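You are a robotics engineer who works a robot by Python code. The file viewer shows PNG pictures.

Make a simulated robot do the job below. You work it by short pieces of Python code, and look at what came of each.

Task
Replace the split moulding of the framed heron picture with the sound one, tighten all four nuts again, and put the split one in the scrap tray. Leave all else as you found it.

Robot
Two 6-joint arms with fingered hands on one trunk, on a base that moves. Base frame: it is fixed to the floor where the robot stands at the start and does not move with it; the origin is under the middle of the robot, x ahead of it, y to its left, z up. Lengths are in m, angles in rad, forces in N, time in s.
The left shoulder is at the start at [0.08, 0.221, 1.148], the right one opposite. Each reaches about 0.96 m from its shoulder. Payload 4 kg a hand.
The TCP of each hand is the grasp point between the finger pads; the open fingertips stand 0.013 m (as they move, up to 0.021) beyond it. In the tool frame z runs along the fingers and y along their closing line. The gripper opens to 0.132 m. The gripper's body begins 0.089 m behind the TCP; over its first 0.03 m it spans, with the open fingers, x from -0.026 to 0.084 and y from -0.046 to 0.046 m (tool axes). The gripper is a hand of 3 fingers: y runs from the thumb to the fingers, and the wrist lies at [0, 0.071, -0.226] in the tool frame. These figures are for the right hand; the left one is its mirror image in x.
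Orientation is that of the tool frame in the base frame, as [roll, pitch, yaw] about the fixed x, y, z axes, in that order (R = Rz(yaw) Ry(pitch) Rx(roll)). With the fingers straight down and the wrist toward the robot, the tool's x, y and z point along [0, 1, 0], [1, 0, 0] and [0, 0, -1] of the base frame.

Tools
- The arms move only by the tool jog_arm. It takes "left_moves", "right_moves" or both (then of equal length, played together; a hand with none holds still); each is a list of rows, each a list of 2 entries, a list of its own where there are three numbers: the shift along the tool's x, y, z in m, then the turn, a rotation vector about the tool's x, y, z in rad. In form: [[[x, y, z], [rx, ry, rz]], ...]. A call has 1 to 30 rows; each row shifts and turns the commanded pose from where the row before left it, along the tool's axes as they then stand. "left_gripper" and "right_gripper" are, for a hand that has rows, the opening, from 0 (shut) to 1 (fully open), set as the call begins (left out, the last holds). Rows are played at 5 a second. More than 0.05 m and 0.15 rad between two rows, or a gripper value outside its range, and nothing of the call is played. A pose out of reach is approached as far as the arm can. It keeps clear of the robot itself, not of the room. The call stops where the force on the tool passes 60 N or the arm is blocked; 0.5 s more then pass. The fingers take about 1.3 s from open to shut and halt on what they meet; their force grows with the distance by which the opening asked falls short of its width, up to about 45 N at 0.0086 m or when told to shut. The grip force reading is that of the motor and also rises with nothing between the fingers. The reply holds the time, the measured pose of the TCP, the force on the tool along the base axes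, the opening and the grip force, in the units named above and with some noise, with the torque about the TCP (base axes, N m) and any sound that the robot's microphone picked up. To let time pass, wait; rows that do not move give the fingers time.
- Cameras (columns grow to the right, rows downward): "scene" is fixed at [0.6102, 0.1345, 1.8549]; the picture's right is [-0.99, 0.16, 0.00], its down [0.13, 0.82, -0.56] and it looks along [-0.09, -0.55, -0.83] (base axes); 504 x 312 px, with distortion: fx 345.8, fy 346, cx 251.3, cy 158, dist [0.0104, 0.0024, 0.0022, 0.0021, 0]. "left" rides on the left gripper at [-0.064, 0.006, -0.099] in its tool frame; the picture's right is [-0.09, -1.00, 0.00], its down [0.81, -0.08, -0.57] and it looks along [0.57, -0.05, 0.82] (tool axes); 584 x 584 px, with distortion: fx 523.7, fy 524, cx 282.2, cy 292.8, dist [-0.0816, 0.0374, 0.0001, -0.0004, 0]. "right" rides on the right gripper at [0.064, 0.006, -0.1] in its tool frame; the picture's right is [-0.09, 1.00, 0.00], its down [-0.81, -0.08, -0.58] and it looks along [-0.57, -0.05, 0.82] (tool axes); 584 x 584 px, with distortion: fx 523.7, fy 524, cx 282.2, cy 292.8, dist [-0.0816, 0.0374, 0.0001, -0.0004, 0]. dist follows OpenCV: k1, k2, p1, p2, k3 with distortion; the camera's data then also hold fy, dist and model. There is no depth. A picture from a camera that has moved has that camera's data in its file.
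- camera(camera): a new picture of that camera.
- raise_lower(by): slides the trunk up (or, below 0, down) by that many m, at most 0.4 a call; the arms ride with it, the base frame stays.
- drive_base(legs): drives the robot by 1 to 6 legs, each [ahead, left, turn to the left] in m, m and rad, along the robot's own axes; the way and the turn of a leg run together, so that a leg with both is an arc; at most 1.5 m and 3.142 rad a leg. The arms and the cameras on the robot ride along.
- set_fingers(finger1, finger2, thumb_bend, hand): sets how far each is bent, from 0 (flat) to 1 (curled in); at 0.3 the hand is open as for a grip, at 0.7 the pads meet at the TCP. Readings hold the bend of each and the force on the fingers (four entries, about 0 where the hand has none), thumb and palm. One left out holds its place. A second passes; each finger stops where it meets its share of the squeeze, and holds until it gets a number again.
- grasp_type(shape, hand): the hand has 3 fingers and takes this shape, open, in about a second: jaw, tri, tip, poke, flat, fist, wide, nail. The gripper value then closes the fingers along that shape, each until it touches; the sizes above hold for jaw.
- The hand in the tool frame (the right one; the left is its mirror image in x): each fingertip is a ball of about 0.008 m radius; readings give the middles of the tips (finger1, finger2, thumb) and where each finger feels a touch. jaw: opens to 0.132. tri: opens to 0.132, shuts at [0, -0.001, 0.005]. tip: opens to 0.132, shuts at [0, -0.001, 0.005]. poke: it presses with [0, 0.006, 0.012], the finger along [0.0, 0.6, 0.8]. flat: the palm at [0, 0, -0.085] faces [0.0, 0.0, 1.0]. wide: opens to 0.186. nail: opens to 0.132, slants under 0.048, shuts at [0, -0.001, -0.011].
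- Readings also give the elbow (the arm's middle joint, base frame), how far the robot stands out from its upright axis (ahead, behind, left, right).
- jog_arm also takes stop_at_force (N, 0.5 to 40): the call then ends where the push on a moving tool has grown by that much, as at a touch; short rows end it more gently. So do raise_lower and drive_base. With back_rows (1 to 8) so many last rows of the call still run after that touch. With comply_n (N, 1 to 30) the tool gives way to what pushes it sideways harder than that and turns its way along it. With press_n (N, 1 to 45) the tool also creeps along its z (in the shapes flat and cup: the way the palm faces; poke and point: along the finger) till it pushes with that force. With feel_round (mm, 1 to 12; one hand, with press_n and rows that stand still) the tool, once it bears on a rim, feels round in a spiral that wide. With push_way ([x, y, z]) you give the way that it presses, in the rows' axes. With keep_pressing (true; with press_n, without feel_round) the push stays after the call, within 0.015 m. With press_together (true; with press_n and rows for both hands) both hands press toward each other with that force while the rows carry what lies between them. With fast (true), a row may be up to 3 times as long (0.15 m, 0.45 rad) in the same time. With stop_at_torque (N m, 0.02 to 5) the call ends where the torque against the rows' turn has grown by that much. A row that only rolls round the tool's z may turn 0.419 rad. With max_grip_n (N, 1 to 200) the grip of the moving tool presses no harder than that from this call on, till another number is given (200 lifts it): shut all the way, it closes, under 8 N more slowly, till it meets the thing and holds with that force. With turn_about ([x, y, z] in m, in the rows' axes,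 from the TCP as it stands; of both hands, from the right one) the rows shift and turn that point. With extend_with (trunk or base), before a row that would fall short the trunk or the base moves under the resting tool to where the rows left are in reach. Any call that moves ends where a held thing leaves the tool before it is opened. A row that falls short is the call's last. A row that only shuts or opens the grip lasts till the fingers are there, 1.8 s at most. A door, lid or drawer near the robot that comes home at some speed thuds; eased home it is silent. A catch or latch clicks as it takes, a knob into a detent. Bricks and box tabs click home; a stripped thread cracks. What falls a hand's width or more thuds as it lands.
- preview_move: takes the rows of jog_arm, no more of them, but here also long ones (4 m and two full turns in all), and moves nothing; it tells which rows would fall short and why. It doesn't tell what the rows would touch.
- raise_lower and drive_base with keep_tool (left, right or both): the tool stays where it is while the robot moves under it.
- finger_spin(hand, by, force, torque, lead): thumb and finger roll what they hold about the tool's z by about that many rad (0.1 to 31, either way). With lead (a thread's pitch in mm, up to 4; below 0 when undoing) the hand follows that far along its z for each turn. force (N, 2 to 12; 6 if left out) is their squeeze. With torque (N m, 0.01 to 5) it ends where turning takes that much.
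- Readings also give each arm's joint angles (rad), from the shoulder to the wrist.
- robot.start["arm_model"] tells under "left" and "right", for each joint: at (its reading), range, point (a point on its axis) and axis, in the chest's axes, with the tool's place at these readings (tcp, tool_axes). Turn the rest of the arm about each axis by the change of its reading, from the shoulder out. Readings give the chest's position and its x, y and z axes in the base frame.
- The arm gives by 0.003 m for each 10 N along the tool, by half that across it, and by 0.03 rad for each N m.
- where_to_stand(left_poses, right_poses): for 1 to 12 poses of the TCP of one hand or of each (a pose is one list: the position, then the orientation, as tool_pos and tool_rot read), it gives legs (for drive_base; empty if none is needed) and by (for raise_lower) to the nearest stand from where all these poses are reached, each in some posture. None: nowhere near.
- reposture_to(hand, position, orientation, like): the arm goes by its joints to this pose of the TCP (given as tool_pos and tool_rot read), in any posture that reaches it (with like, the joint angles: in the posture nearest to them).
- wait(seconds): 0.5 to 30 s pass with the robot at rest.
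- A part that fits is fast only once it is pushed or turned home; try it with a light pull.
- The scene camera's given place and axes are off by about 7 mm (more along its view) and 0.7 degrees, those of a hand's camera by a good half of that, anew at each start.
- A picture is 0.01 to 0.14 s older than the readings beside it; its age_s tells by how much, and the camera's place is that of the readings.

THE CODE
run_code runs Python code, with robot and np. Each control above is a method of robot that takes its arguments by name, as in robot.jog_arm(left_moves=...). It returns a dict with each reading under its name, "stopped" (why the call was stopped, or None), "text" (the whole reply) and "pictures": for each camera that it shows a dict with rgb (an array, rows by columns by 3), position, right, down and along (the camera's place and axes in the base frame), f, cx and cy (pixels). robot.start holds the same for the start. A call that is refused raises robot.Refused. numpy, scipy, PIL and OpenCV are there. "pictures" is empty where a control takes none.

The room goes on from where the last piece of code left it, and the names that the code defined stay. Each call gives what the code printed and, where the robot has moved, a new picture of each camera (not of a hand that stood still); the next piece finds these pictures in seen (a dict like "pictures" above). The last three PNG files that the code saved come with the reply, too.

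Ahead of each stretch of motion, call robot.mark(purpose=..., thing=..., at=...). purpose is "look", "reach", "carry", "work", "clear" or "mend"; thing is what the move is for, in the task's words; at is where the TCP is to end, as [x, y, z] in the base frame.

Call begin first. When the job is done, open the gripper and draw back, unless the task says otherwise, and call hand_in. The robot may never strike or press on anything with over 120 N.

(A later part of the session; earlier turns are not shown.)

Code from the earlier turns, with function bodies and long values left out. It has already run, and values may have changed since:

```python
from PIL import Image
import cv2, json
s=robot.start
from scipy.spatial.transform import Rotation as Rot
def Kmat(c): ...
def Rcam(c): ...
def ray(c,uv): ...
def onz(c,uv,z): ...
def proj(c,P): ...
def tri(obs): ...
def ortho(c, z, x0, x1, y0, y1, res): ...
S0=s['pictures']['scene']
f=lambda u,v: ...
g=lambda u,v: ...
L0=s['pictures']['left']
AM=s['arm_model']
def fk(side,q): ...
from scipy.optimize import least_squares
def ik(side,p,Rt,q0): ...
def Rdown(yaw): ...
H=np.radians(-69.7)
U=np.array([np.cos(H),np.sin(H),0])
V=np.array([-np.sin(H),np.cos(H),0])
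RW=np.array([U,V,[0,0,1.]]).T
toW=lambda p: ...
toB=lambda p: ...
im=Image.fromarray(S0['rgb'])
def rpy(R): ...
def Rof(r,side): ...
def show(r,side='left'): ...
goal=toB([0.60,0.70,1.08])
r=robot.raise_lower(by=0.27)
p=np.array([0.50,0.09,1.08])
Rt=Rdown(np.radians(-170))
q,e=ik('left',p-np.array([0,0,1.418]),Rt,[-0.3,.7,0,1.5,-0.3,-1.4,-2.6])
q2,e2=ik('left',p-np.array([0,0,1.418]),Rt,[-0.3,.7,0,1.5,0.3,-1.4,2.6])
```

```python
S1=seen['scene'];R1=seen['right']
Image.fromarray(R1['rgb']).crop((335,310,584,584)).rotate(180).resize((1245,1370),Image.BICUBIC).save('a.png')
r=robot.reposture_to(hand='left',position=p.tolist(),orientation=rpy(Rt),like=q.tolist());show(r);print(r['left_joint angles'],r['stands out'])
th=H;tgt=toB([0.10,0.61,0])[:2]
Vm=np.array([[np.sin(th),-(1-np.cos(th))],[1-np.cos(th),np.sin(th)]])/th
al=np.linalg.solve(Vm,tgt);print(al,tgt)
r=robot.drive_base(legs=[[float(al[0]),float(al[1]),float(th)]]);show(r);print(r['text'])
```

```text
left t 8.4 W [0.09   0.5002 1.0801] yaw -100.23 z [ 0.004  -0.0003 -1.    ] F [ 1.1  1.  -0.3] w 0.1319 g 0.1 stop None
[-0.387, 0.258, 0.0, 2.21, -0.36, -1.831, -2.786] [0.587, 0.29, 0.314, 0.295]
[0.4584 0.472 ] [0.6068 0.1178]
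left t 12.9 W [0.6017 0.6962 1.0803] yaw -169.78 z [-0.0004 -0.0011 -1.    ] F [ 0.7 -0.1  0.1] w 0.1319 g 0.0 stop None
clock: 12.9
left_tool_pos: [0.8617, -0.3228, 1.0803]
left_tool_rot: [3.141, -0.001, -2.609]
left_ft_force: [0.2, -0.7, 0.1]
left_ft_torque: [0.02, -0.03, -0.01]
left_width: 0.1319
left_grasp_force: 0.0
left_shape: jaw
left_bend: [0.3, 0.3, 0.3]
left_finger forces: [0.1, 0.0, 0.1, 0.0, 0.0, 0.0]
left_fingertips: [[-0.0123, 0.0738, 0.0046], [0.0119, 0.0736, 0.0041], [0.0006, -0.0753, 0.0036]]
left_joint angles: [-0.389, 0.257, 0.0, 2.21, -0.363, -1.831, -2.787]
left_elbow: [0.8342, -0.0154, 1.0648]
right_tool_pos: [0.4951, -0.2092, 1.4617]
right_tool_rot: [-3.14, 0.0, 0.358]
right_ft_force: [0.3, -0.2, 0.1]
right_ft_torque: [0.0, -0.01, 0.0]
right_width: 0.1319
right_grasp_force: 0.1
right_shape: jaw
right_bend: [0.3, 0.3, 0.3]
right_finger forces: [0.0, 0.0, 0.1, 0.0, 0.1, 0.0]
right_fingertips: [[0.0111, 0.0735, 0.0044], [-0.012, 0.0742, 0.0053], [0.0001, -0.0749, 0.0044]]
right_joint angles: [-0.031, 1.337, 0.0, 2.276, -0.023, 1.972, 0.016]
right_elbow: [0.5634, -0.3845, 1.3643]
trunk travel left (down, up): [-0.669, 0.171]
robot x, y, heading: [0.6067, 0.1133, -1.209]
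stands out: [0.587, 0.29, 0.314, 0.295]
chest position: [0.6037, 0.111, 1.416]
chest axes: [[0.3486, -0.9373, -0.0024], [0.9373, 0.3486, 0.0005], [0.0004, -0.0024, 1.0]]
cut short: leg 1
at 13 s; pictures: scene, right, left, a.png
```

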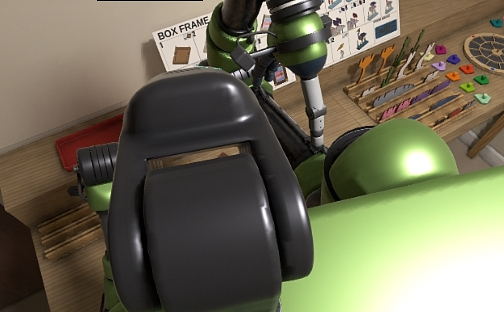

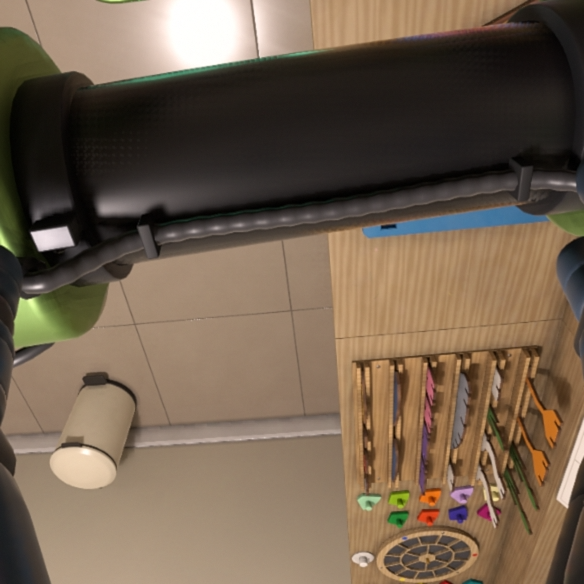

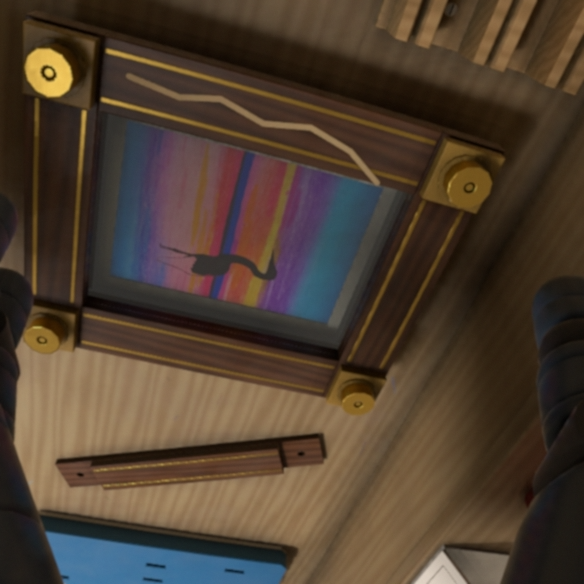

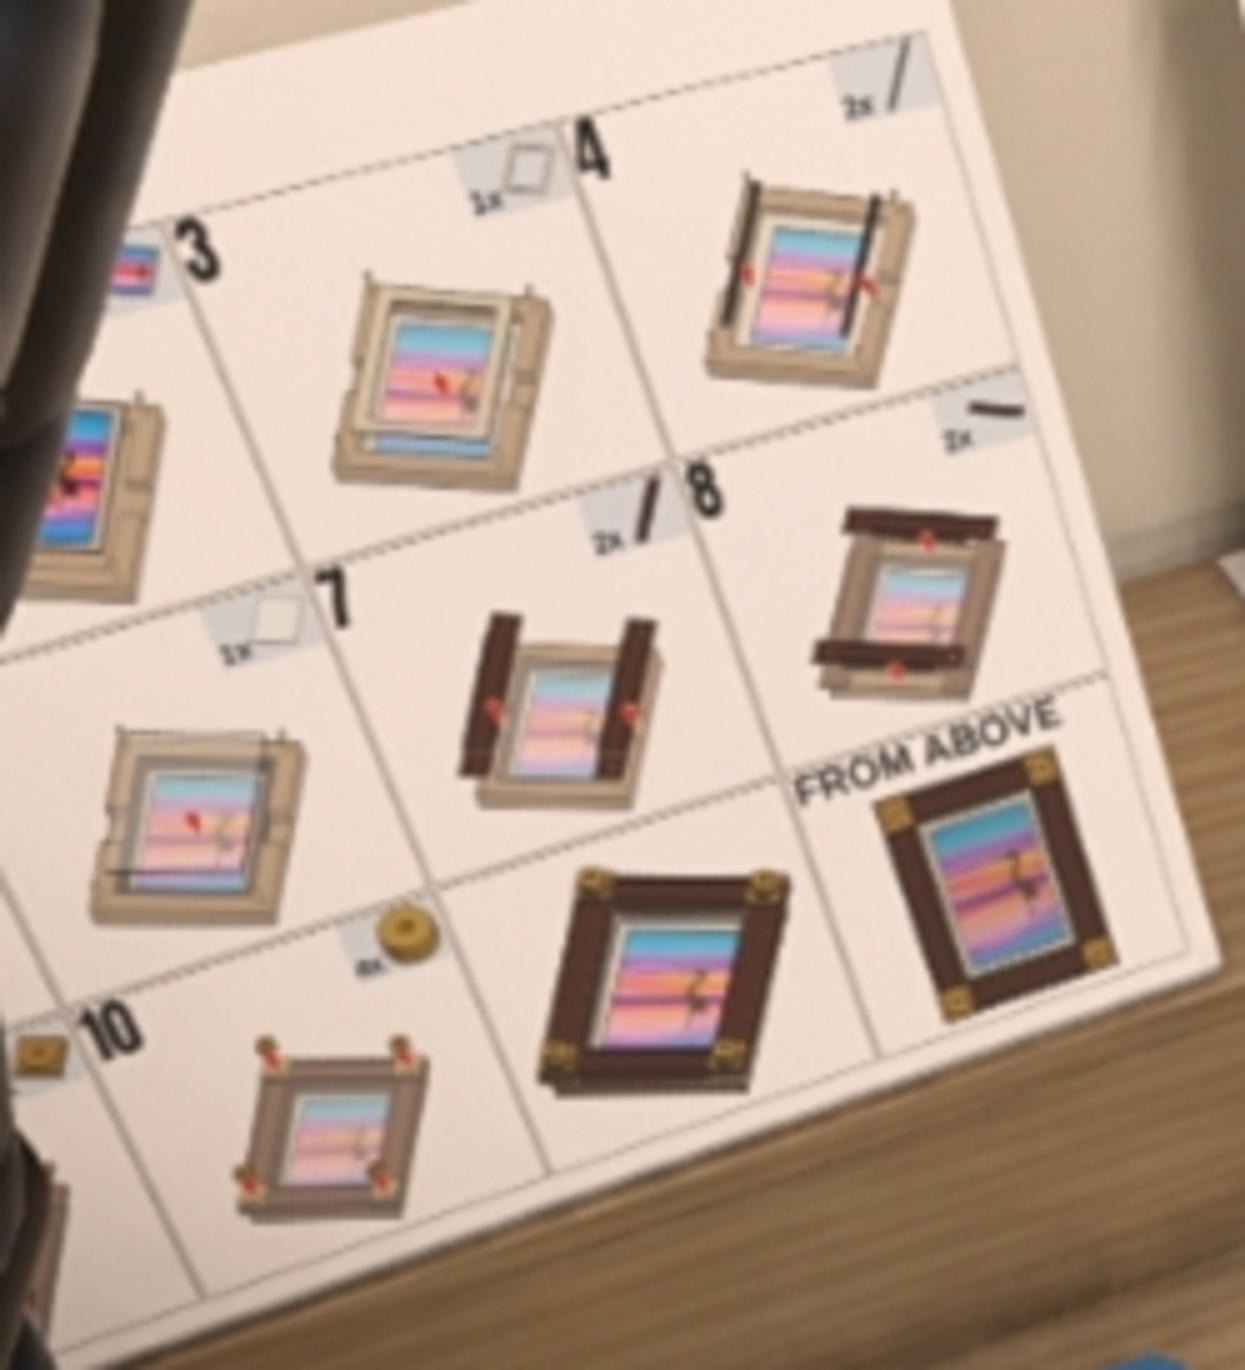

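```python
def snap(side='left',n=6):
    ims=[];ps=[];Rs=[];tp=[];tR=[]
    for i in range(n):
        r=robot.camera(camera=side);c=r['pictures'][side]
        ims.append(c['rgb'].astype(np.float32));ps.append(c['position']);Rs.append(Rcam(c))
        if side+'_tool_pos' in r: tp.append(r[side+'_tool_pos']);tR.append(Rof(r,side))
    c=dict(c);c['rgb']=np.clip(np.mean(ims,0)+.5,0,255).astype(np.uint8)
    R=RW.T@Rot.from_matrix(Rs).mean().as_matrix()
    c['position']=toW(np.mean(ps,0));c['right'],c['down'],c['along']=R.T
    c['psd']=np.std(ps,0);c['side']=side
    if tp: c['tp']=toW(np.mean(tp,0));c['tR']=RW.T@Rot.from_matrix(tR).mean().as_matrix();c['tsd']=np.std(tp,0)
    c['r']=r
    return c
def gam(a,g=0.7): return (255*(a/255.)**g).astype(np.uint8)
def crop(c,u,v,h,sc,g=0.7,grid=True):
    M=np.array([[1/sc,0,u-h],[0,1/sc,v-h]]);n=int(2*h*sc)
    o=gam(cv2.warpAffine(c['rgb'],M,(n,n),flags=cv2.INTER_CUBIC|cv2.WARP_INVERSE_MAP),g)
    o=np.ascontiguousarray(o)
    if grid:
        st=10 if h<=70 else 20
        for x in range(int(np.ceil((u-h)/st))*st,int(u+h),st):
            X=int(round((x-u+h)*sc));cv2.line(o,(X,0),(X,8),(0,255,0),1);cv2.putText(o,str(x),(X-12,20),0,0.38,(0,255,0),1)
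        for y in range(int(np.ceil((v-h)/st))*st,int(v+h),st):
            Y=int(round((y-v+h)*sc));cv2.line(o,(0,Y),(8,Y),(0,255,0),1);cv2.putText(o,str(y),(10,Y+4),0,0.38,(0,255,0),1)
    return o
def save(a,n='a.png'): Image.fromarray(a).save(n)
A1=snap();print(A1['r']['text'],A1['psd'],A1.get('tsd'))
save(np.vstack([np.hstack([crop(A1,62,65,60,5),crop(A1,462,175,60,5)]),np.hstack([crop(A1,55,330,60,5),crop(A1,350,400,60,5)])]))
save(crop(A1,190,440,150,4),'b.png')
```

```text
taken [0. 0. 0.] None
at 13 s; pictures: a.png, b.png
```

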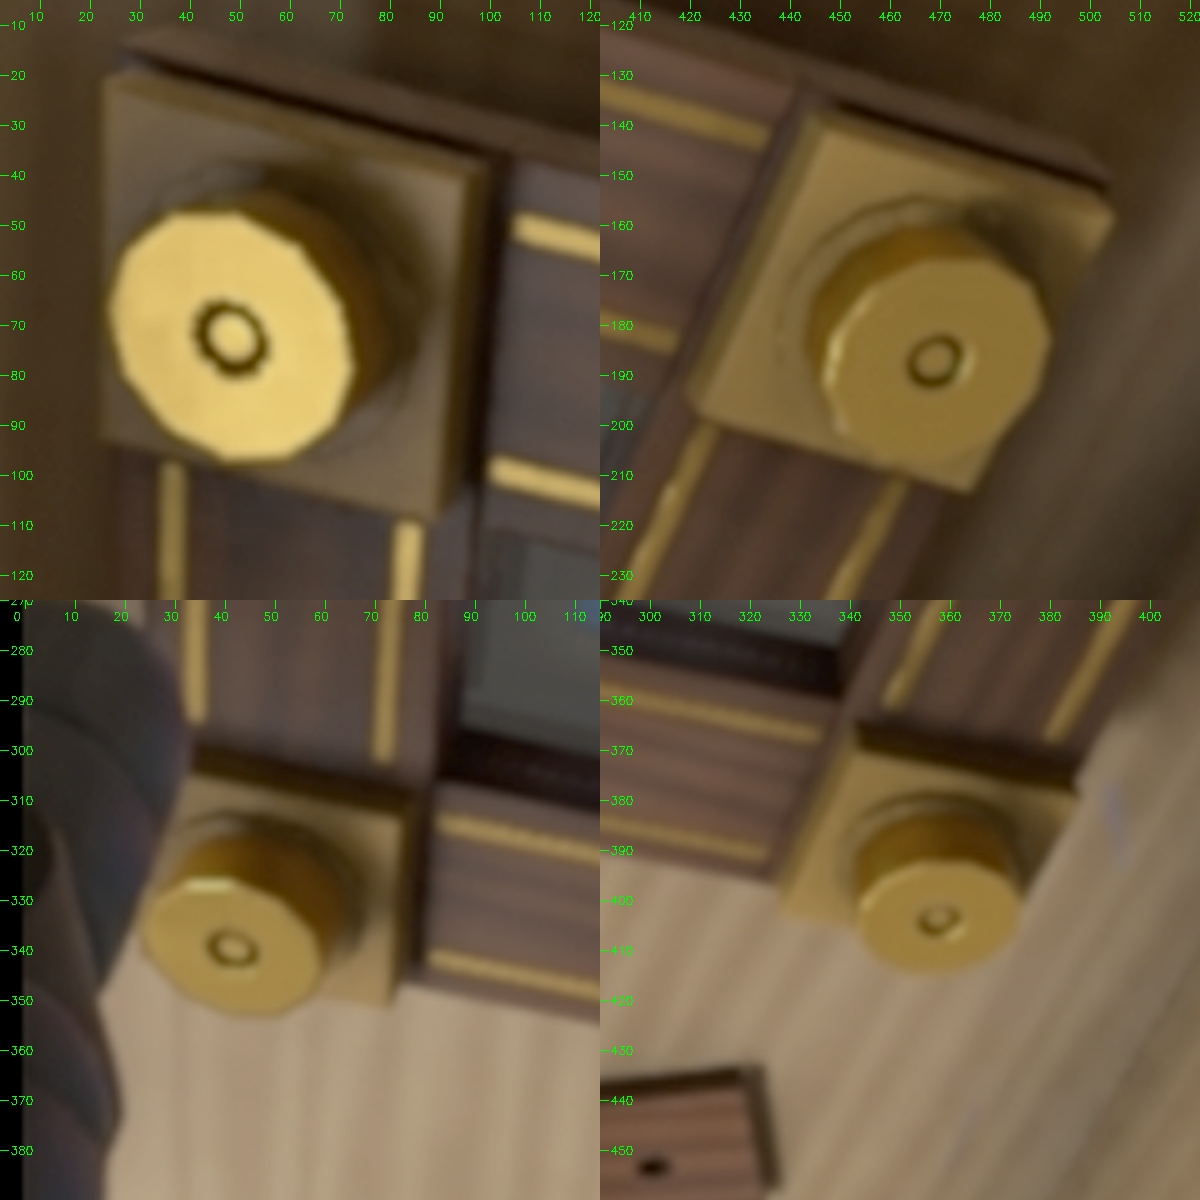

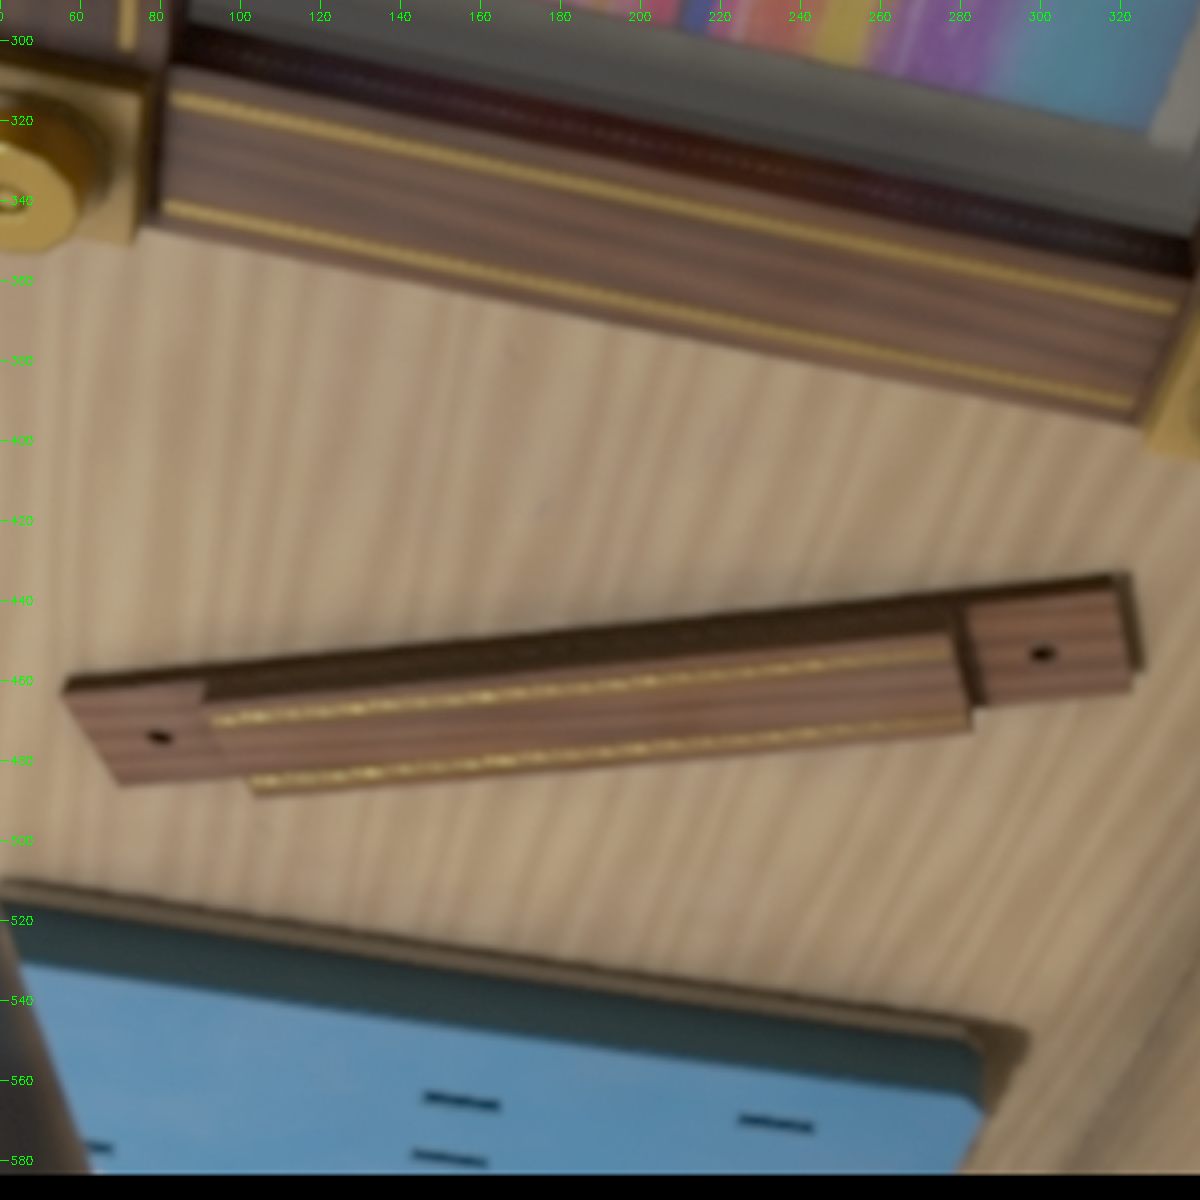

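```python
def camW(c):
    c=dict(c);R=RW.T@Rcam(c);c['position']=toW(c['position']);c['right'],c['down'],c['along']=R.T;return c
S0w=camW(S0);S1w=camW(S1)
px1=dict(NL=(48.3,72.6),FL=(469,187.2),NR=(41.4,339.6),FR=(357.6,404))
pxS=dict(FL=(220,357),FR=(595,183),NR=(820,595),NL=(410,803))
for k in px1: print(k,tri([(A1,px1[k]),(S0w,g(*pxS[k]))]))
print(tri([(A1,(300.5,453.3)),(S0w,g(866,128))]))
for z in (0.895,0.9,0.905):
    P={k:onz(A1,px1[k],z) for k in px1};print(z,P,[np.linalg.norm(P[a]-P[b]).round(4) for a,b in(('NL','FL'),('NR','FR'),('NL','NR'),('FL','FR'))])
print(A1['position'],Rcam(A1))
Rt_=RW.T@Rof(r,'left');print(Rt_.T@(A1['position']-toW(r['left_tool_pos'])),Rt_.T@Rcam(A1))
c0=s['pictures']['left'];Rt_=Rof(s,'left');print(Rt_.T@(c0['position']-s['left_tool_pos']),Rt_.T@Rcam(c0))
c0=r['pictures']['left'] if r['pictures'] else None
print(c0 and toW(c0['position']), toW(seen['left']['position']))
```

```text
NL (array([0.489 , 0.6808, 0.9208]), [0.0052, 0.0052])
FL (array([0.6975, 0.6842, 0.9478]), [0.0006, 0.0006])
NR (array([0.488 , 0.5049, 0.9194]), [0.003, 0.003])
FR (array([0.7093, 0.5086, 0.929 ]), [0.0021, 0.0021])
(array([0.7108, 0.3736, 0.871 ]), [0.0035, 0.0035])
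0.895 {'NL': array([0.4818, 0.6678, 0.895 ]), 'FL': array([0.724 , 0.6671, 0.895 ]), 'NR': array([0.4808, 0.4781, 0.895 ]), 'FR': array([0.7236, 0.4768, 0.895 ])} [np.float64(0.2422), np.float64(0.2428), np.float64(0.1897), np.float64(0.1903)]
0.9 {'NL': array([0.4836, 0.6694, 0.9   ]), 'FL': array([0.7215, 0.6687, 0.9   ]), 'NR': array([0.4826, 0.483 , 0.9   ]), 'FR': array([0.7212, 0.4817, 0.9   ])} [np.float64(0.2379), np.float64(0.2386), np.float64(0.1864), np.float64(0.187)]
0.905 {'NL': array([0.4854, 0.671 , 0.905 ]), 'FL': array([0.7191, 0.6702, 0.905 ]), 'NR': array([0.4844, 0.4879, 0.905 ]), 'FR': array([0.7187, 0.4866, 0.905 ])} [np.float64(0.2337), np.float64(0.2343), np.float64(0.1831), np.float64(0.1836)]
[0.5843 0.7578 1.1807] [[ 0.964   0.2173  0.1532]
 [ 0.2658 -0.7888 -0.5542]
 [ 0.0005  0.575  -0.8182]]
[-0.0636  0.0063 -0.1005] [[-0.0907  0.8154  0.5717]
 [-0.9959 -0.0736 -0.053 ]
 [-0.0011 -0.5742  0.8187]]
[-0.063   0.0086 -0.0986] [[-0.0923  0.8145  0.5728]
 [-0.9958 -0.0758 -0.0526]
 [ 0.0006 -0.5752  0.818 ]]
None [0.5843 0.7578 1.1807]
at 13 s; pictures: none, as the robot has not moved
```

```python
MNT={'left':[], 'right':[]}
def note_mount(side,r,c):
    Rt=Rof(r,side);MNT[side].append((Rt.T@(c['position']-np.array(r[side+'_tool_pos'])),Rt.T@Rcam(c)))
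def mount(side):
    return np.mean([m[0] for m in MNT[side]],0),Rot.from_matrix([m[1] for m in MNT[side]]).mean().as_matrix()
for sd in('left','right'):
    note_mount(sd,s,s['pictures'][sd]);note_mount(sd,r,seen[sd])
LAST={'r':r}
def pose(side):
    c=robot.camera(camera=side)['pictures'][side];t,Rm=mount(side)
    R=Rcam(c)@Rm.T;return toW(c['position']-R@t),RW.T@R
def Ry(deg): return Rdown(np.radians(deg))
def mkrows(p0,R0,wps,step=0.04,astep=0.13):
    rows=[];p=np.array(p0,float);R=R0
    for w in wps:
        p1=np.array(w[0],float);R1=w[1];st=w[2] if len(w)>2 else step
        rv=Rot.from_matrix(R.T@R1).as_rotvec();n=max(1,int(np.ceil(np.linalg.norm(p1-p)/st-1e-6)),int(np.ceil(np.linalg.norm(rv)/astep)))
        d=(p1-p)/n;dR=Rot.from_rotvec(rv/n).as_matrix()
        for i in range(n):
            rows.append([(R.T@d).tolist(),(rv/n).tolist()]);R=R@dR
        p=p1
    return rows
def jog(side,rows,grip=None,quiet=False,**kw):
    a={side+'_moves':rows}
    if grip is not None:a[side+'_gripper']=float(grip)
    r=robot.jog_arm(**a,**kw);LAST['r']=r
    if not quiet: show(r,side)
    extra=[l for l in r['text'].split('\n') if not l.startswith(('left_','right_','clock','trunk travel','robot x','stands out','chest'))]
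    if extra: print('   ',extra)
    return r
def go(side,wps,grip=None,step=0.04,**kw):
    p0,R0=pose(side);return jog(side,mkrows(p0,R0,wps,step),grip,**kw)
def mark(purpose,thing,pW): robot.mark(purpose=purpose,thing=thing,at=toB(pW).tolist())
def rep(side='left'):
    p,R=pose(side);print('  pose',p,'yaw %.2f'%np.degrees(np.arctan2(R[1,1],R[0,1])),'z',R[:,2]);return p,R
rep()
tgt=np.array([0.487,0.675,0.965])
mark('reach','near left nut',tgt)
r=robot.grasp_type(shape='nail',hand='left');print(r['left_fingertips'],r['left_width'])
r=go('left',[(tgt,Ry(-180.3))],grip=0.27,step=0.03);print(r['left_fingertips'],r['left_joint angles'],r['pictures'].keys())
note_mount('left',r,robot.camera(camera='left')['pictures']['left']);rep()
A2=snap()
```

```text
pose [0.6028 0.6967 1.0812] yaw -169.83 z [ 0.0002 -0.0002 -1.    ]
[[-0.0123, 0.0738, 0.0046], [0.0119, 0.0736, 0.0041], [0.0006, -0.0753, 0.0036]] 0.1319
left t 15.5 W [0.4884 0.6751 0.965 ] yaw 179.79 z [-0.0036 -0.003  -1.    ] F [ 0.1 -0.9  0.4] w 0.0349 g 0.1 stop None
    ["left joints allow a turn about the tool's z of: [0.175, -0.873]"]
[[-0.0115, 0.0262, -0.0109], [0.0121, 0.0258, -0.0117], [-0.0004, -0.0262, -0.0126]] [-0.576, -0.185, 0.0, 2.321, -0.353, -1.525, -2.665] dict_keys([])
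  pose [0.4879 0.6754 0.9655] yaw 179.87 z [-0.0047 -0.0029 -1.    ]
at 16 s; pictures: scene, left
```

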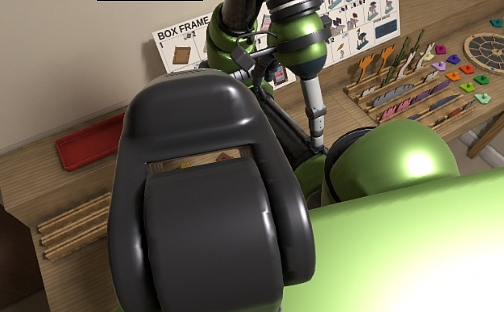

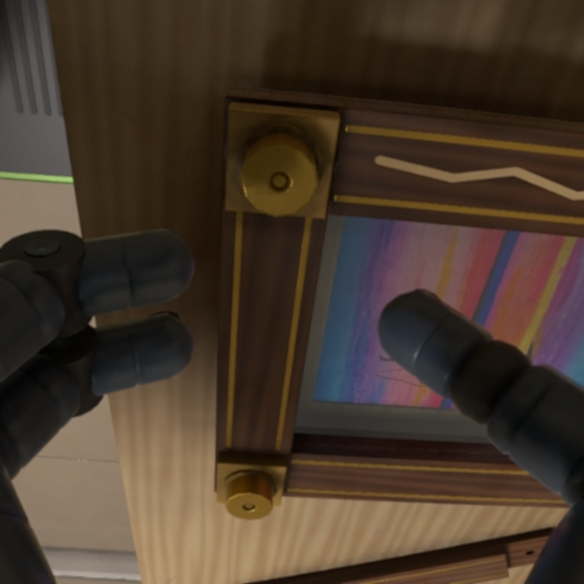

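```python
save(np.vstack([np.hstack([crop(A2,283,160,75,4),crop(A2,250,490,50,6)]),np.hstack([crop(A2,140,305,100,3),crop(A2,440,340,75,4)])]))
save(np.hstack([crop(A2,480,190,100,3),crop(A2,520,545,50,6)]),'b.png')
```

```text
at 16 s; pictures: a.png, b.png
```

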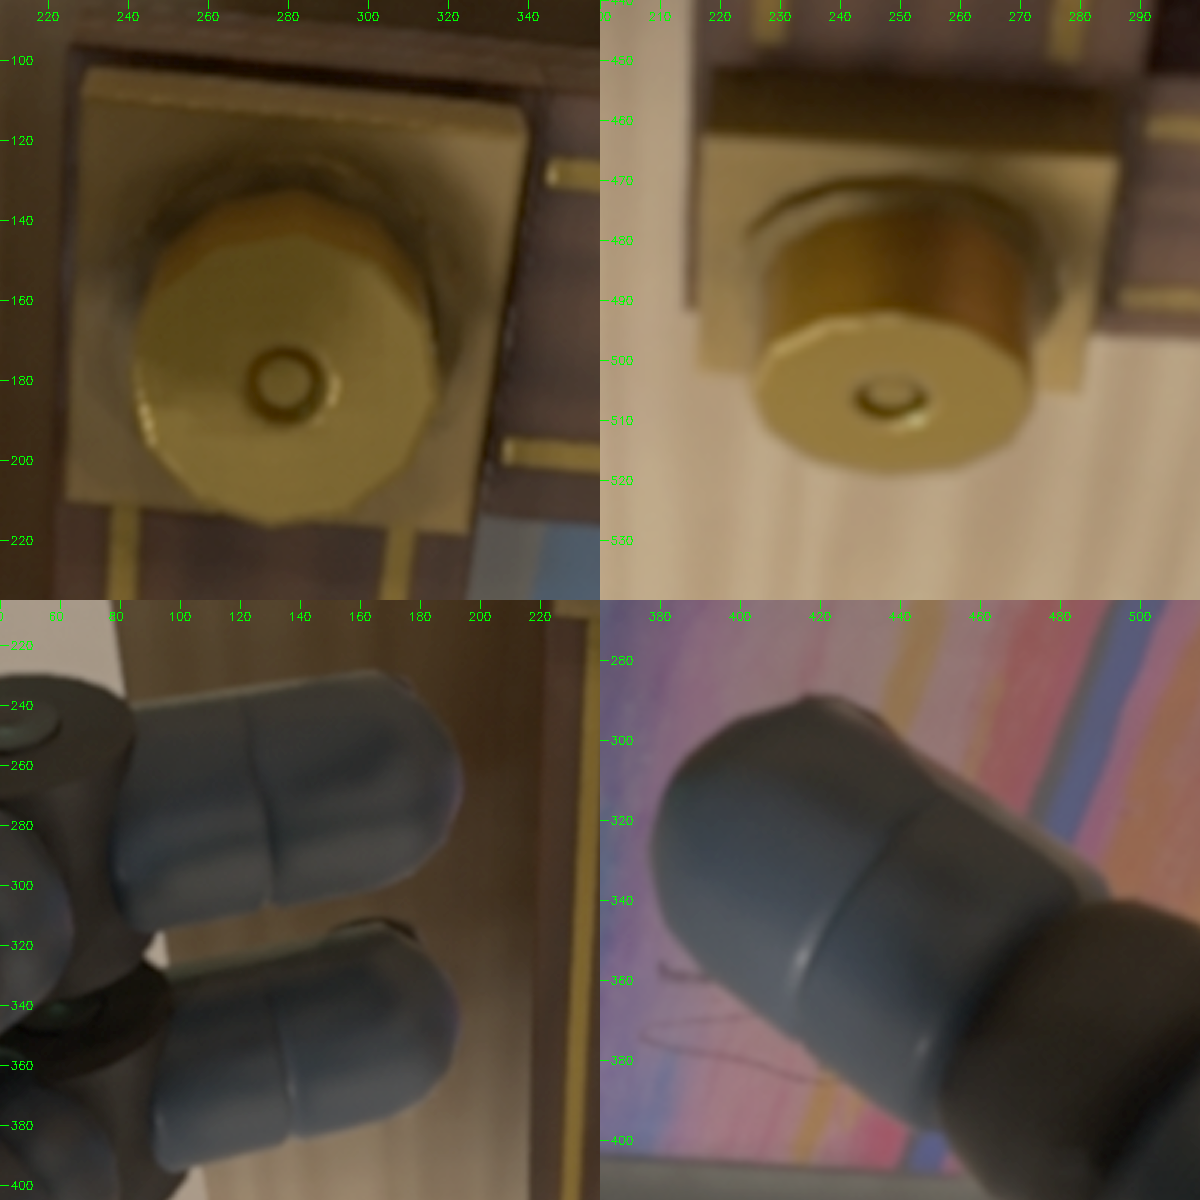

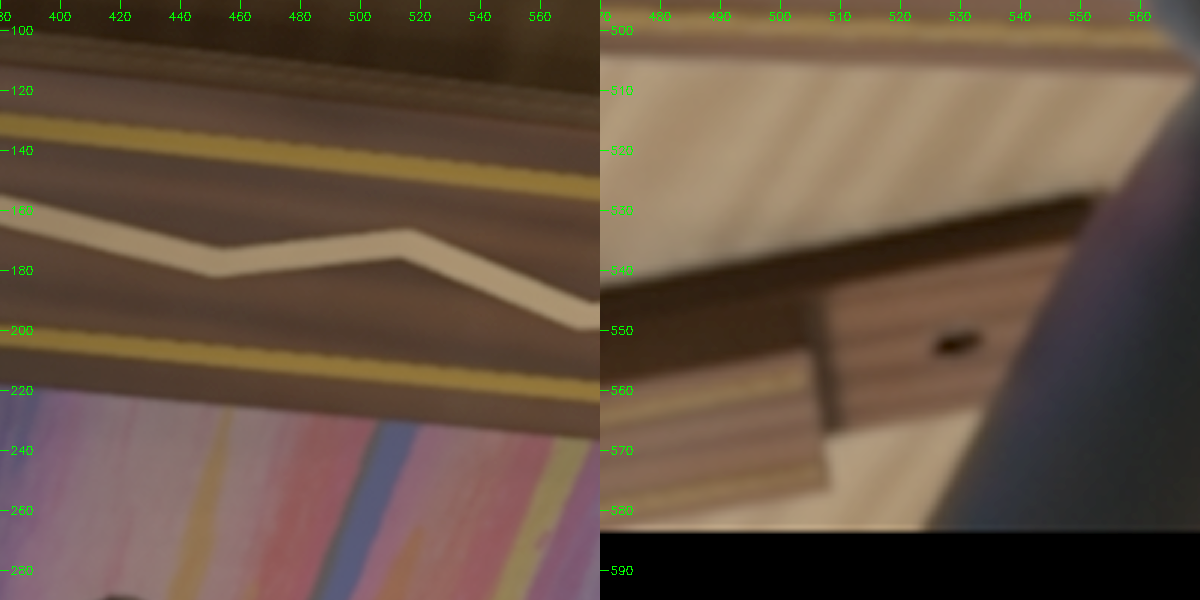

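```python
CORR={'left':np.zeros(6),'right':np.zeros(6)}
def cc(c,x=None):
    x=CORR[c['side']] if x is None else x
    d=dict(c);R=Rcam(c);d['position']=c['position']+R@x[:3];d['right'],d['down'],d['along']=(R@Rot.from_rotvec(x[3:]).as_matrix()).T;return d
def toolof(c):
    t,Rm=mount(c['side']);R=Rcam(c)@Rm.T;return c['position']-R@t,R
tp,tR=toolof(A2);tips2=np.array(r['left_fingertips'])
print(proj(A2,tp+tips2@tR.T), 523.7*0.008/np.linalg.norm(tp+tips2@tR.T-A2['position'],axis=1))
OBS=[(A1,'NL',(48.3,72.6)),(A1,'NR',(41.4,339.6)),(A2,'NL',(279,180.8)),(A2,'NR',(248.4,505.6)),
(A1,'hole',(300.5,453.3)),(A2,'hole',(529.3,552.3)),
(A1,'pNL1',(23,24)),(A2,'pNL1',(228.5,109.5)),(A1,'pNL2',(95,41.5)),(A2,'pNL2',(340,120)),(A1,'pNL3',(88,109)),(A2,'pNL3',(324.8,218.3)),(A1,'pNL4',(22,93)),(A2,'pNL4',(224.5,209.8)),
(A1,'pNR2',(75.5,313)),(A2,'pNR2',(286.3,466)),(A1,'pNR3',(73,351)),(A2,'pNR3',(280,505.5)),
(A1,'g1',(104.5,50)),(A2,'g1',(344.5,128.5)),(A1,'g2',(100,98.8)),(A2,'g2',(333.5,197.7)),(A1,'g3',(82.5,314.2)),(A2,'g3',(291,461.3)),(A1,'g4',(81,341.7)),(A2,'g4',(286.6,489.4))]
for n in dict.fromkeys(o[1] for o in OBS): print(n,tri([(c,uv) for c,m,uv in OBS if m==n]))
```

```text
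[[162.9292 240.5748]
 [168.1825 336.4454]
 [415.4722 311.0553]] [40.0653 35.6828 37.1553]
NL (array([0.4852, 0.6707, 0.9045]), [0.0001, 0.0001])
NR (array([0.4849, 0.4894, 0.9068]), [0.0002, 0.0002])
hole (array([0.7155, 0.3508, 0.8499]), [0.0, 0.0])
pNL1 (array([0.4667, 0.6879, 0.8902]), [0.0004, 0.0004])
pNL2 (array([0.5037, 0.6886, 0.8918]), [0.0, 0.0])
pNL3 (array([0.5033, 0.6533, 0.8939]), [0.0001, 0.0001])
pNL4 (array([0.4667, 0.6521, 0.8913]), [0.0001, 0.0001])
pNR2 (array([0.5034, 0.5081, 0.8938]), [0.0005, 0.0005])
pNR3 (array([0.5032, 0.4721, 0.8944]), [0.0005, 0.0005])
g1 (array([0.5068, 0.6836, 0.8838]), [0.0001, 0.0001])
g2 (array([0.5067, 0.6572, 0.884 ]), [0.0001, 0.0001])
g3 (array([0.5064, 0.502 , 0.8862]), [0.0003, 0.0003])
g4 (array([0.5065, 0.475 , 0.8858]), [0.0003, 0.0003])
at 16 s; pictures: none, as the robot has not moved
```

```python
def fitcirc(pts):
    pts=np.array(pts,float);A=np.c_[2*pts,np.ones(len(pts))];x=np.linalg.lstsq(A,(pts**2).sum(1),rcond=None)[0];return x[:2],np.sqrt(x[2]+x[0]**2+x[1]**2)
cv=lambda u,v,h,sc,ox,oy,pts:[((x-ox)/sc+u-h,(y-oy)/sc+v-h) for x,y in pts]
f1=fitcirc(cv(140,305,100,3,0,600,[(372,669),(410,685),(445,725),(463,775),(450,830),(415,868),(360,892)]))
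f2=fitcirc(cv(140,305,100,3,0,600,[(375,924),(415,940),(445,975),(459,1020),(448,1070),(415,1108),(360,1130)]))
th_=fitcirc(cv(440,340,75,4,600,600,[(820,696),(770,707),(700,745),(665,790),(650,850),(662,905),(700,950)]))
print(f1,f2,th_)
FOBS={'left':[((f1[0]+f2[0])/2,None,tips2[:2]),(th_[0],None,tips2[2:])],'right':[]}
EQZ=[['NL','NR','FL','FR'],['pNL1','pNL2','pNL3','pNL4','pNR2','pNR3'],['g1','g2','g3','g4']]
OBS+=[(A1,'FL',px1['FL']),(A1,'FR',px1['FR'])]
PTS={}
def bundle(OBS,EQZ,side='left',sp=0.5,extra=None,verbose=True):
    names=list(dict.fromkeys(o[1] for o in OBS));P0=[]
    for n in names:
        ob=[(c,uv) for c,m,uv in OBS if m==n]
        P0.append(PTS[n] if n in PTS else (tri(ob)[0] if len(ob)>1 else onz(ob[0][0],ob[0][1],0.9)))
    views=list({id(o[0]):o[0] for o in OBS}.values());vi={id(c):i for i,c in enumerate(views)};nv=len(views)
    t,Rm=mount(side);ct=dict(views[0]);ct['position']=t;ct['right'],ct['down'],ct['along']=Rm.T
    def res(x,parts=False):
        P=dict(zip(names,x[6+6*nv:].reshape(-1,3)));o=[]
        cs=[cc(c,x[:6]+x[6+6*i:12+6*i]) for i,c in enumerate(views)]
        for c,n,uv in OBS:o.append((proj(cs[vi[id(c)]],P[n])[0]-uv)/sp)
        if parts: return o
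        for uv,_,tp_ in FOBS[side]:o.append((proj(cc(ct,x[:6]),tp_).mean(0)-uv)/3.0)
        for gp in EQZ:
            z=np.array([P[n][2] for n in gp if n in P]);o.append((z-z.mean())/0.0002)
        o+= [x[:3]/0.003,x[3:6]/0.005]
        o.append((x[6:6+6*nv].reshape(-1,6)/np.array([1e-4]*3+[3e-4]*3)).ravel())
        if extra:o.append(np.array(extra(P)))
        return np.concatenate(o)
    sol=least_squares(res,np.r_[CORR[side],np.zeros(6*nv),np.ravel(P0)],x_scale=1e-3)
    CORR[side]=sol.x[:6];PTS.update(dict(zip(names,sol.x[6+6*nv:].reshape(-1,3))))
    sd=np.sqrt(np.diag(np.linalg.pinv(sol.jac.T@sol.jac)))
    if verbose:
        e=np.array(res(sol.x,True))*sp
        print('corr',sol.x[:6],'sd',sd[:6],'rms px',np.sqrt((e**2).mean()).round(2),'max',np.abs(e).max().round(2))
        print('fingers',[(proj(cc(ct),tp_).mean(0)-uv).round(1) for uv,_,tp_ in FOBS[side]])
bundle(OBS,EQZ)
for k,v in PTS.items():print(k,v)
print('edge',onz(cc(A2),(48,0),0.84),onz(cc(A2),(142,580),0.84))
```

```text
(array([156.2711, 264.8029]), np.float64(37.47675081729121)) (array([158.0927, 346.7466]), np.float64(34.666576835355094)) (array([415.3731, 326.8813]), np.float64(36.998073811193045))
corr [ 0.0013 -0.0029  0.0023  0.0042 -0.0035 -0.0021] sd [0.0005 0.0005 0.0015 0.0022 0.0027 0.0023] rms px 0.26 max 1.0
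fingers [array([ 1.6, -1.3]), array([-1.3,  1. ])]
NL [0.4855 0.6737 0.9036]
NR [0.4849 0.4926 0.9036]
hole [0.7147 0.3537 0.8447]
pNL1 [0.4675 0.6911 0.891 ]
pNL2 [0.5038 0.6913 0.891 ]
pNL3 [0.5033 0.6557 0.8911]
pNL4 [0.4673 0.6554 0.891 ]
pNR2 [0.5033 0.5115 0.891 ]
pNR3 [0.5031 0.4753 0.891 ]
g1 [0.5067 0.6863 0.8828]
g2 [0.5067 0.6601 0.8828]
g3 [0.5063 0.5049 0.8828]
g4 [0.5064 0.4786 0.8828]
FL [0.7171 0.6733 0.9036]
FR [0.7165 0.4922 0.9036]
edge [0.3927 0.7128 0.84  ] [0.3989 0.2673 0.84  ]
at 16 s; pictures: none, as the robot has not moved
```

```python
YAW=-180.15;RN=Ry(YAW)
c=cc(A2);print('nut dia',np.linalg.norm(onz(c,(241.5,178),0.9036)-onz(c,(317.5,182),0.9036)),'hole',np.linalg.norm(onz(c,(269,180.5),0.9036)-onz(c,(289.5,181.5),0.9036)),'tip',np.linalg.norm(onz(c,(272.5,180.5),0.9036)-onz(c,(285.5,181.5),0.9036)))
c=cc(A1)
print('riser',onz(c,(584,105),0.84),onz(c,(330,520),0.84),'rack',onz(c,(378,26),0.84),onz(c,(576,92),0.84))
tgt=np.array([0.4875,0.6737,0.910])
mark('reach','near left nut',[0.4875,0.6737,0.889])
r=go('left',[(tgt,RN)],grip=0.028/0.132,step=0.02);print(r['left_fingertips'])
note_mount('left',r,robot.camera(camera='left')['pictures']['left']);rep()
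print([m[0] for m in MNT['left']])
A3=snap()
def overlay(c,pts,u=292,v=292,h=292,sc=2,col=(255,0,0)):
    o=crop(c,u,v,h,sc,grid=h<200)
    for p in proj(cc(c),pts): cv2.drawMarker(o,(int(round((p[0]-u+h)*sc)),int(round((p[1]-v+h)*sc))),col,cv2.MARKER_CROSS,10,1)
    return o
save(overlay(A3,list(PTS.values())))
```

```text
nut dia 0.024440222265982747 hole 0.006596208470029132 tip 0.004190380005206057
riser [0.7943 0.7261 0.84  ] [0.7837 0.2408 0.84  ] rack [0.65   0.7318 0.84  ] [0.7847 0.7318 0.84  ]
left t 16.8 W [0.4856 0.6728 0.908 ] yaw 179.79 z [ 0.0056  0.002  -1.    ] F [ 0.2 -0.4 -0.1] w 0.0283 g 0.0 stop None
    ["left joints allow a turn about the tool's z of: [0.349, -1.047]"]
[[-0.0121, 0.021, -0.0115], [0.012, 0.0226, -0.0102], [-0.0003, -0.0232, -0.0118]]
  pose [0.4872 0.6735 0.9093] yaw 179.85 z [ 0.0062 -0.0002 -1.    ]
[array([-0.063 ,  0.0086, -0.0986]), array([-0.0636,  0.0063, -0.1005]), array([-0.0636,  0.0081, -0.1003]), array([-0.0646,  0.0057, -0.1013])]
at 17 s; pictures: scene, left, a.png
```

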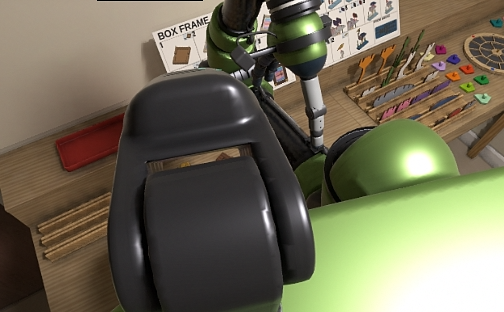

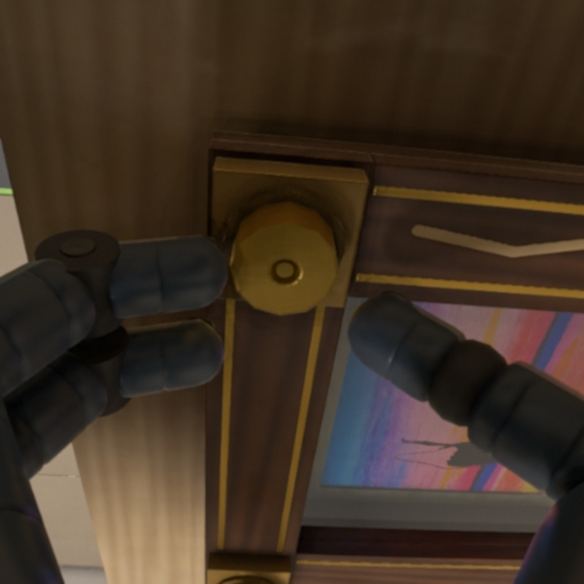

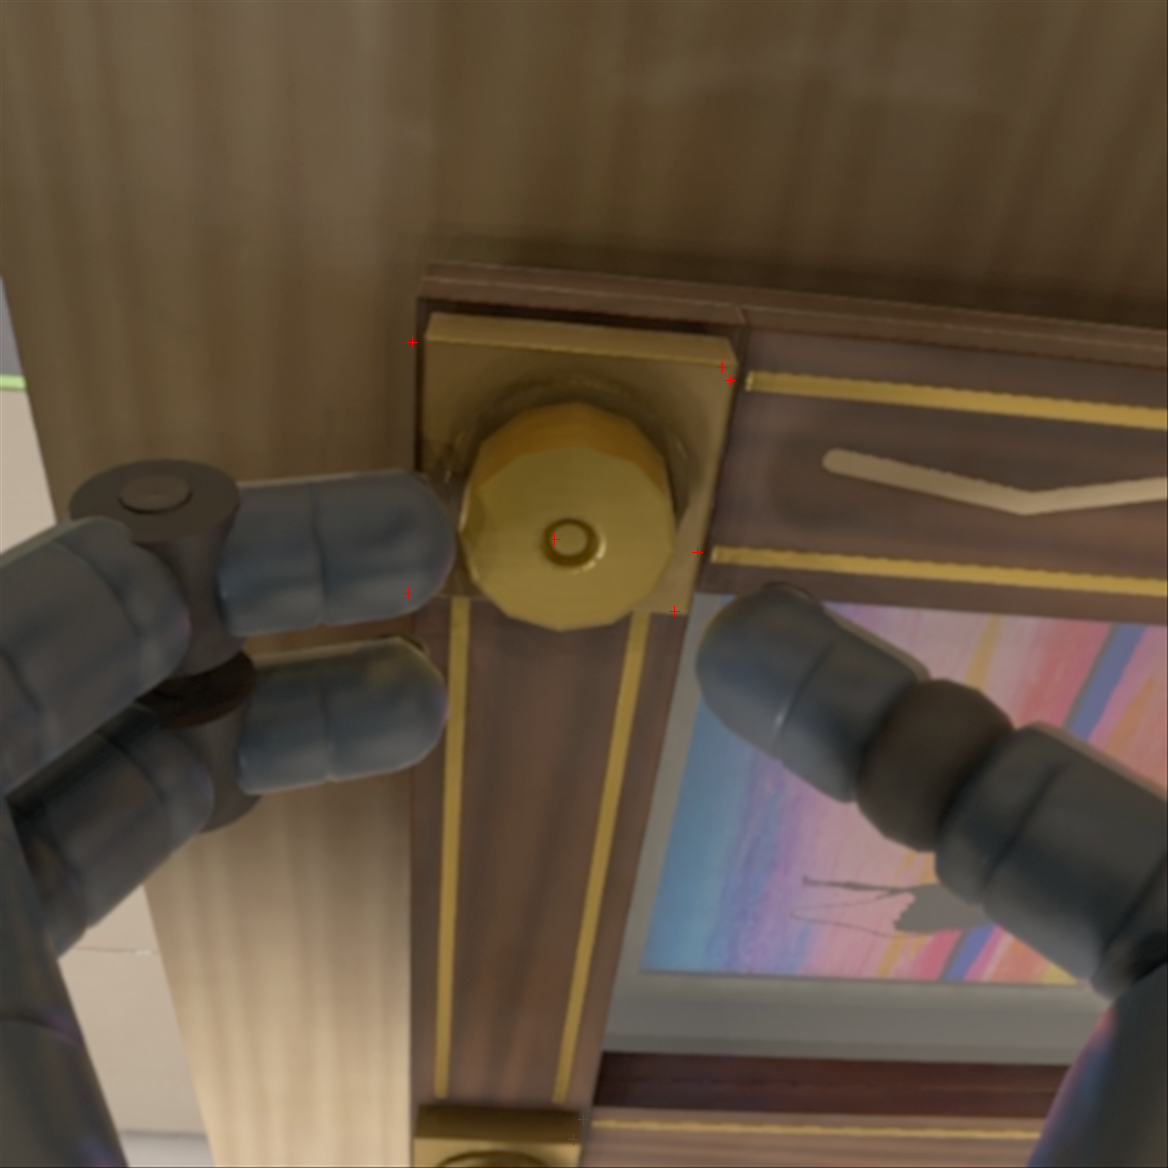

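```python
a=robot.camera(camera='left')['pictures']['left'];b=robot.camera(camera='left')['pictures']['left']
print(np.abs(a['rgb'].astype(int)-b['rgb']).mean(),a['position'],b['position'],a['age_s'],b['age_s'])
save(np.vstack([np.hstack([crop(A3,290,235,100,3),crop(A3,255,545,50,6)])]))
print(r['text'])
```

```text
1.6960577344092074 [ 0.8578 -0.194   1.0094] [ 0.8578 -0.194   1.0094] 0.117 0.117
clock: 16.8
left_tool_pos: [0.7995, -0.222, 0.908]
left_tool_rot: [-3.136, 0.002, -2.791]
left_ft_force: [-0.3, -0.3, -0.1]
left_ft_torque: [-0.04, 0.0, -0.01]
left_width: 0.0283
left_grasp_force: 0.0
left_shape: nail
left_bend: [0.67, 0.67, 0.48]
left_finger forces: [0.0, 0.0, 0.0, 0.0, 0.1, 0.0]
left_fingertips: [[-0.0121, 0.021, -0.0115], [0.012, 0.0226, -0.0102], [-0.0003, -0.0232, -0.0118]]
left_joint angles: [-0.59, -0.25, 0.0, 2.199, -0.377, -1.349, -2.587]
left_elbow: [0.8496, 0.171, 1.044]
right_tool_pos: [0.4965, -0.2089, 1.4623]
right_tool_rot: [-3.14, 0.0, 0.358]
right_ft_force: [0.2, 0.6, 0.5]
right_ft_torque: [0.01, -0.02, 0.0]
right_width: 0.1319
right_grasp_force: 0.1
right_shape: jaw
right_bend: [0.3, 0.3, 0.3]
right_finger forces: [0.0, 0.0, 0.0, 0.0, 0.0, 0.0]
right_fingertips: [[0.0111, 0.0735, 0.0044], [-0.012, 0.0742, 0.0053], [0.0001, -0.0749, 0.0044]]
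right_joint angles: [-0.031, 1.335, 0.0, 2.274, -0.021, 1.976, 0.016]
right_elbow: [0.5661, -0.3834, 1.3677]
left joints allow a turn about the tool's z of: [0.349, -1.047]
trunk travel left (down, up): [-0.669, 0.171]
robot x, y, heading: [0.6067, 0.1133, -1.209]
stands out: [0.525, 0.29, 0.328, 0.295]
chest position: [0.6048, 0.1119, 1.4169]
chest axes: [[0.3486, -0.9373, -0.002], [0.9373, 0.3486, 0.0001], [0.0006, -0.002, 1.0]]
at 17 s; pictures: a.png
```

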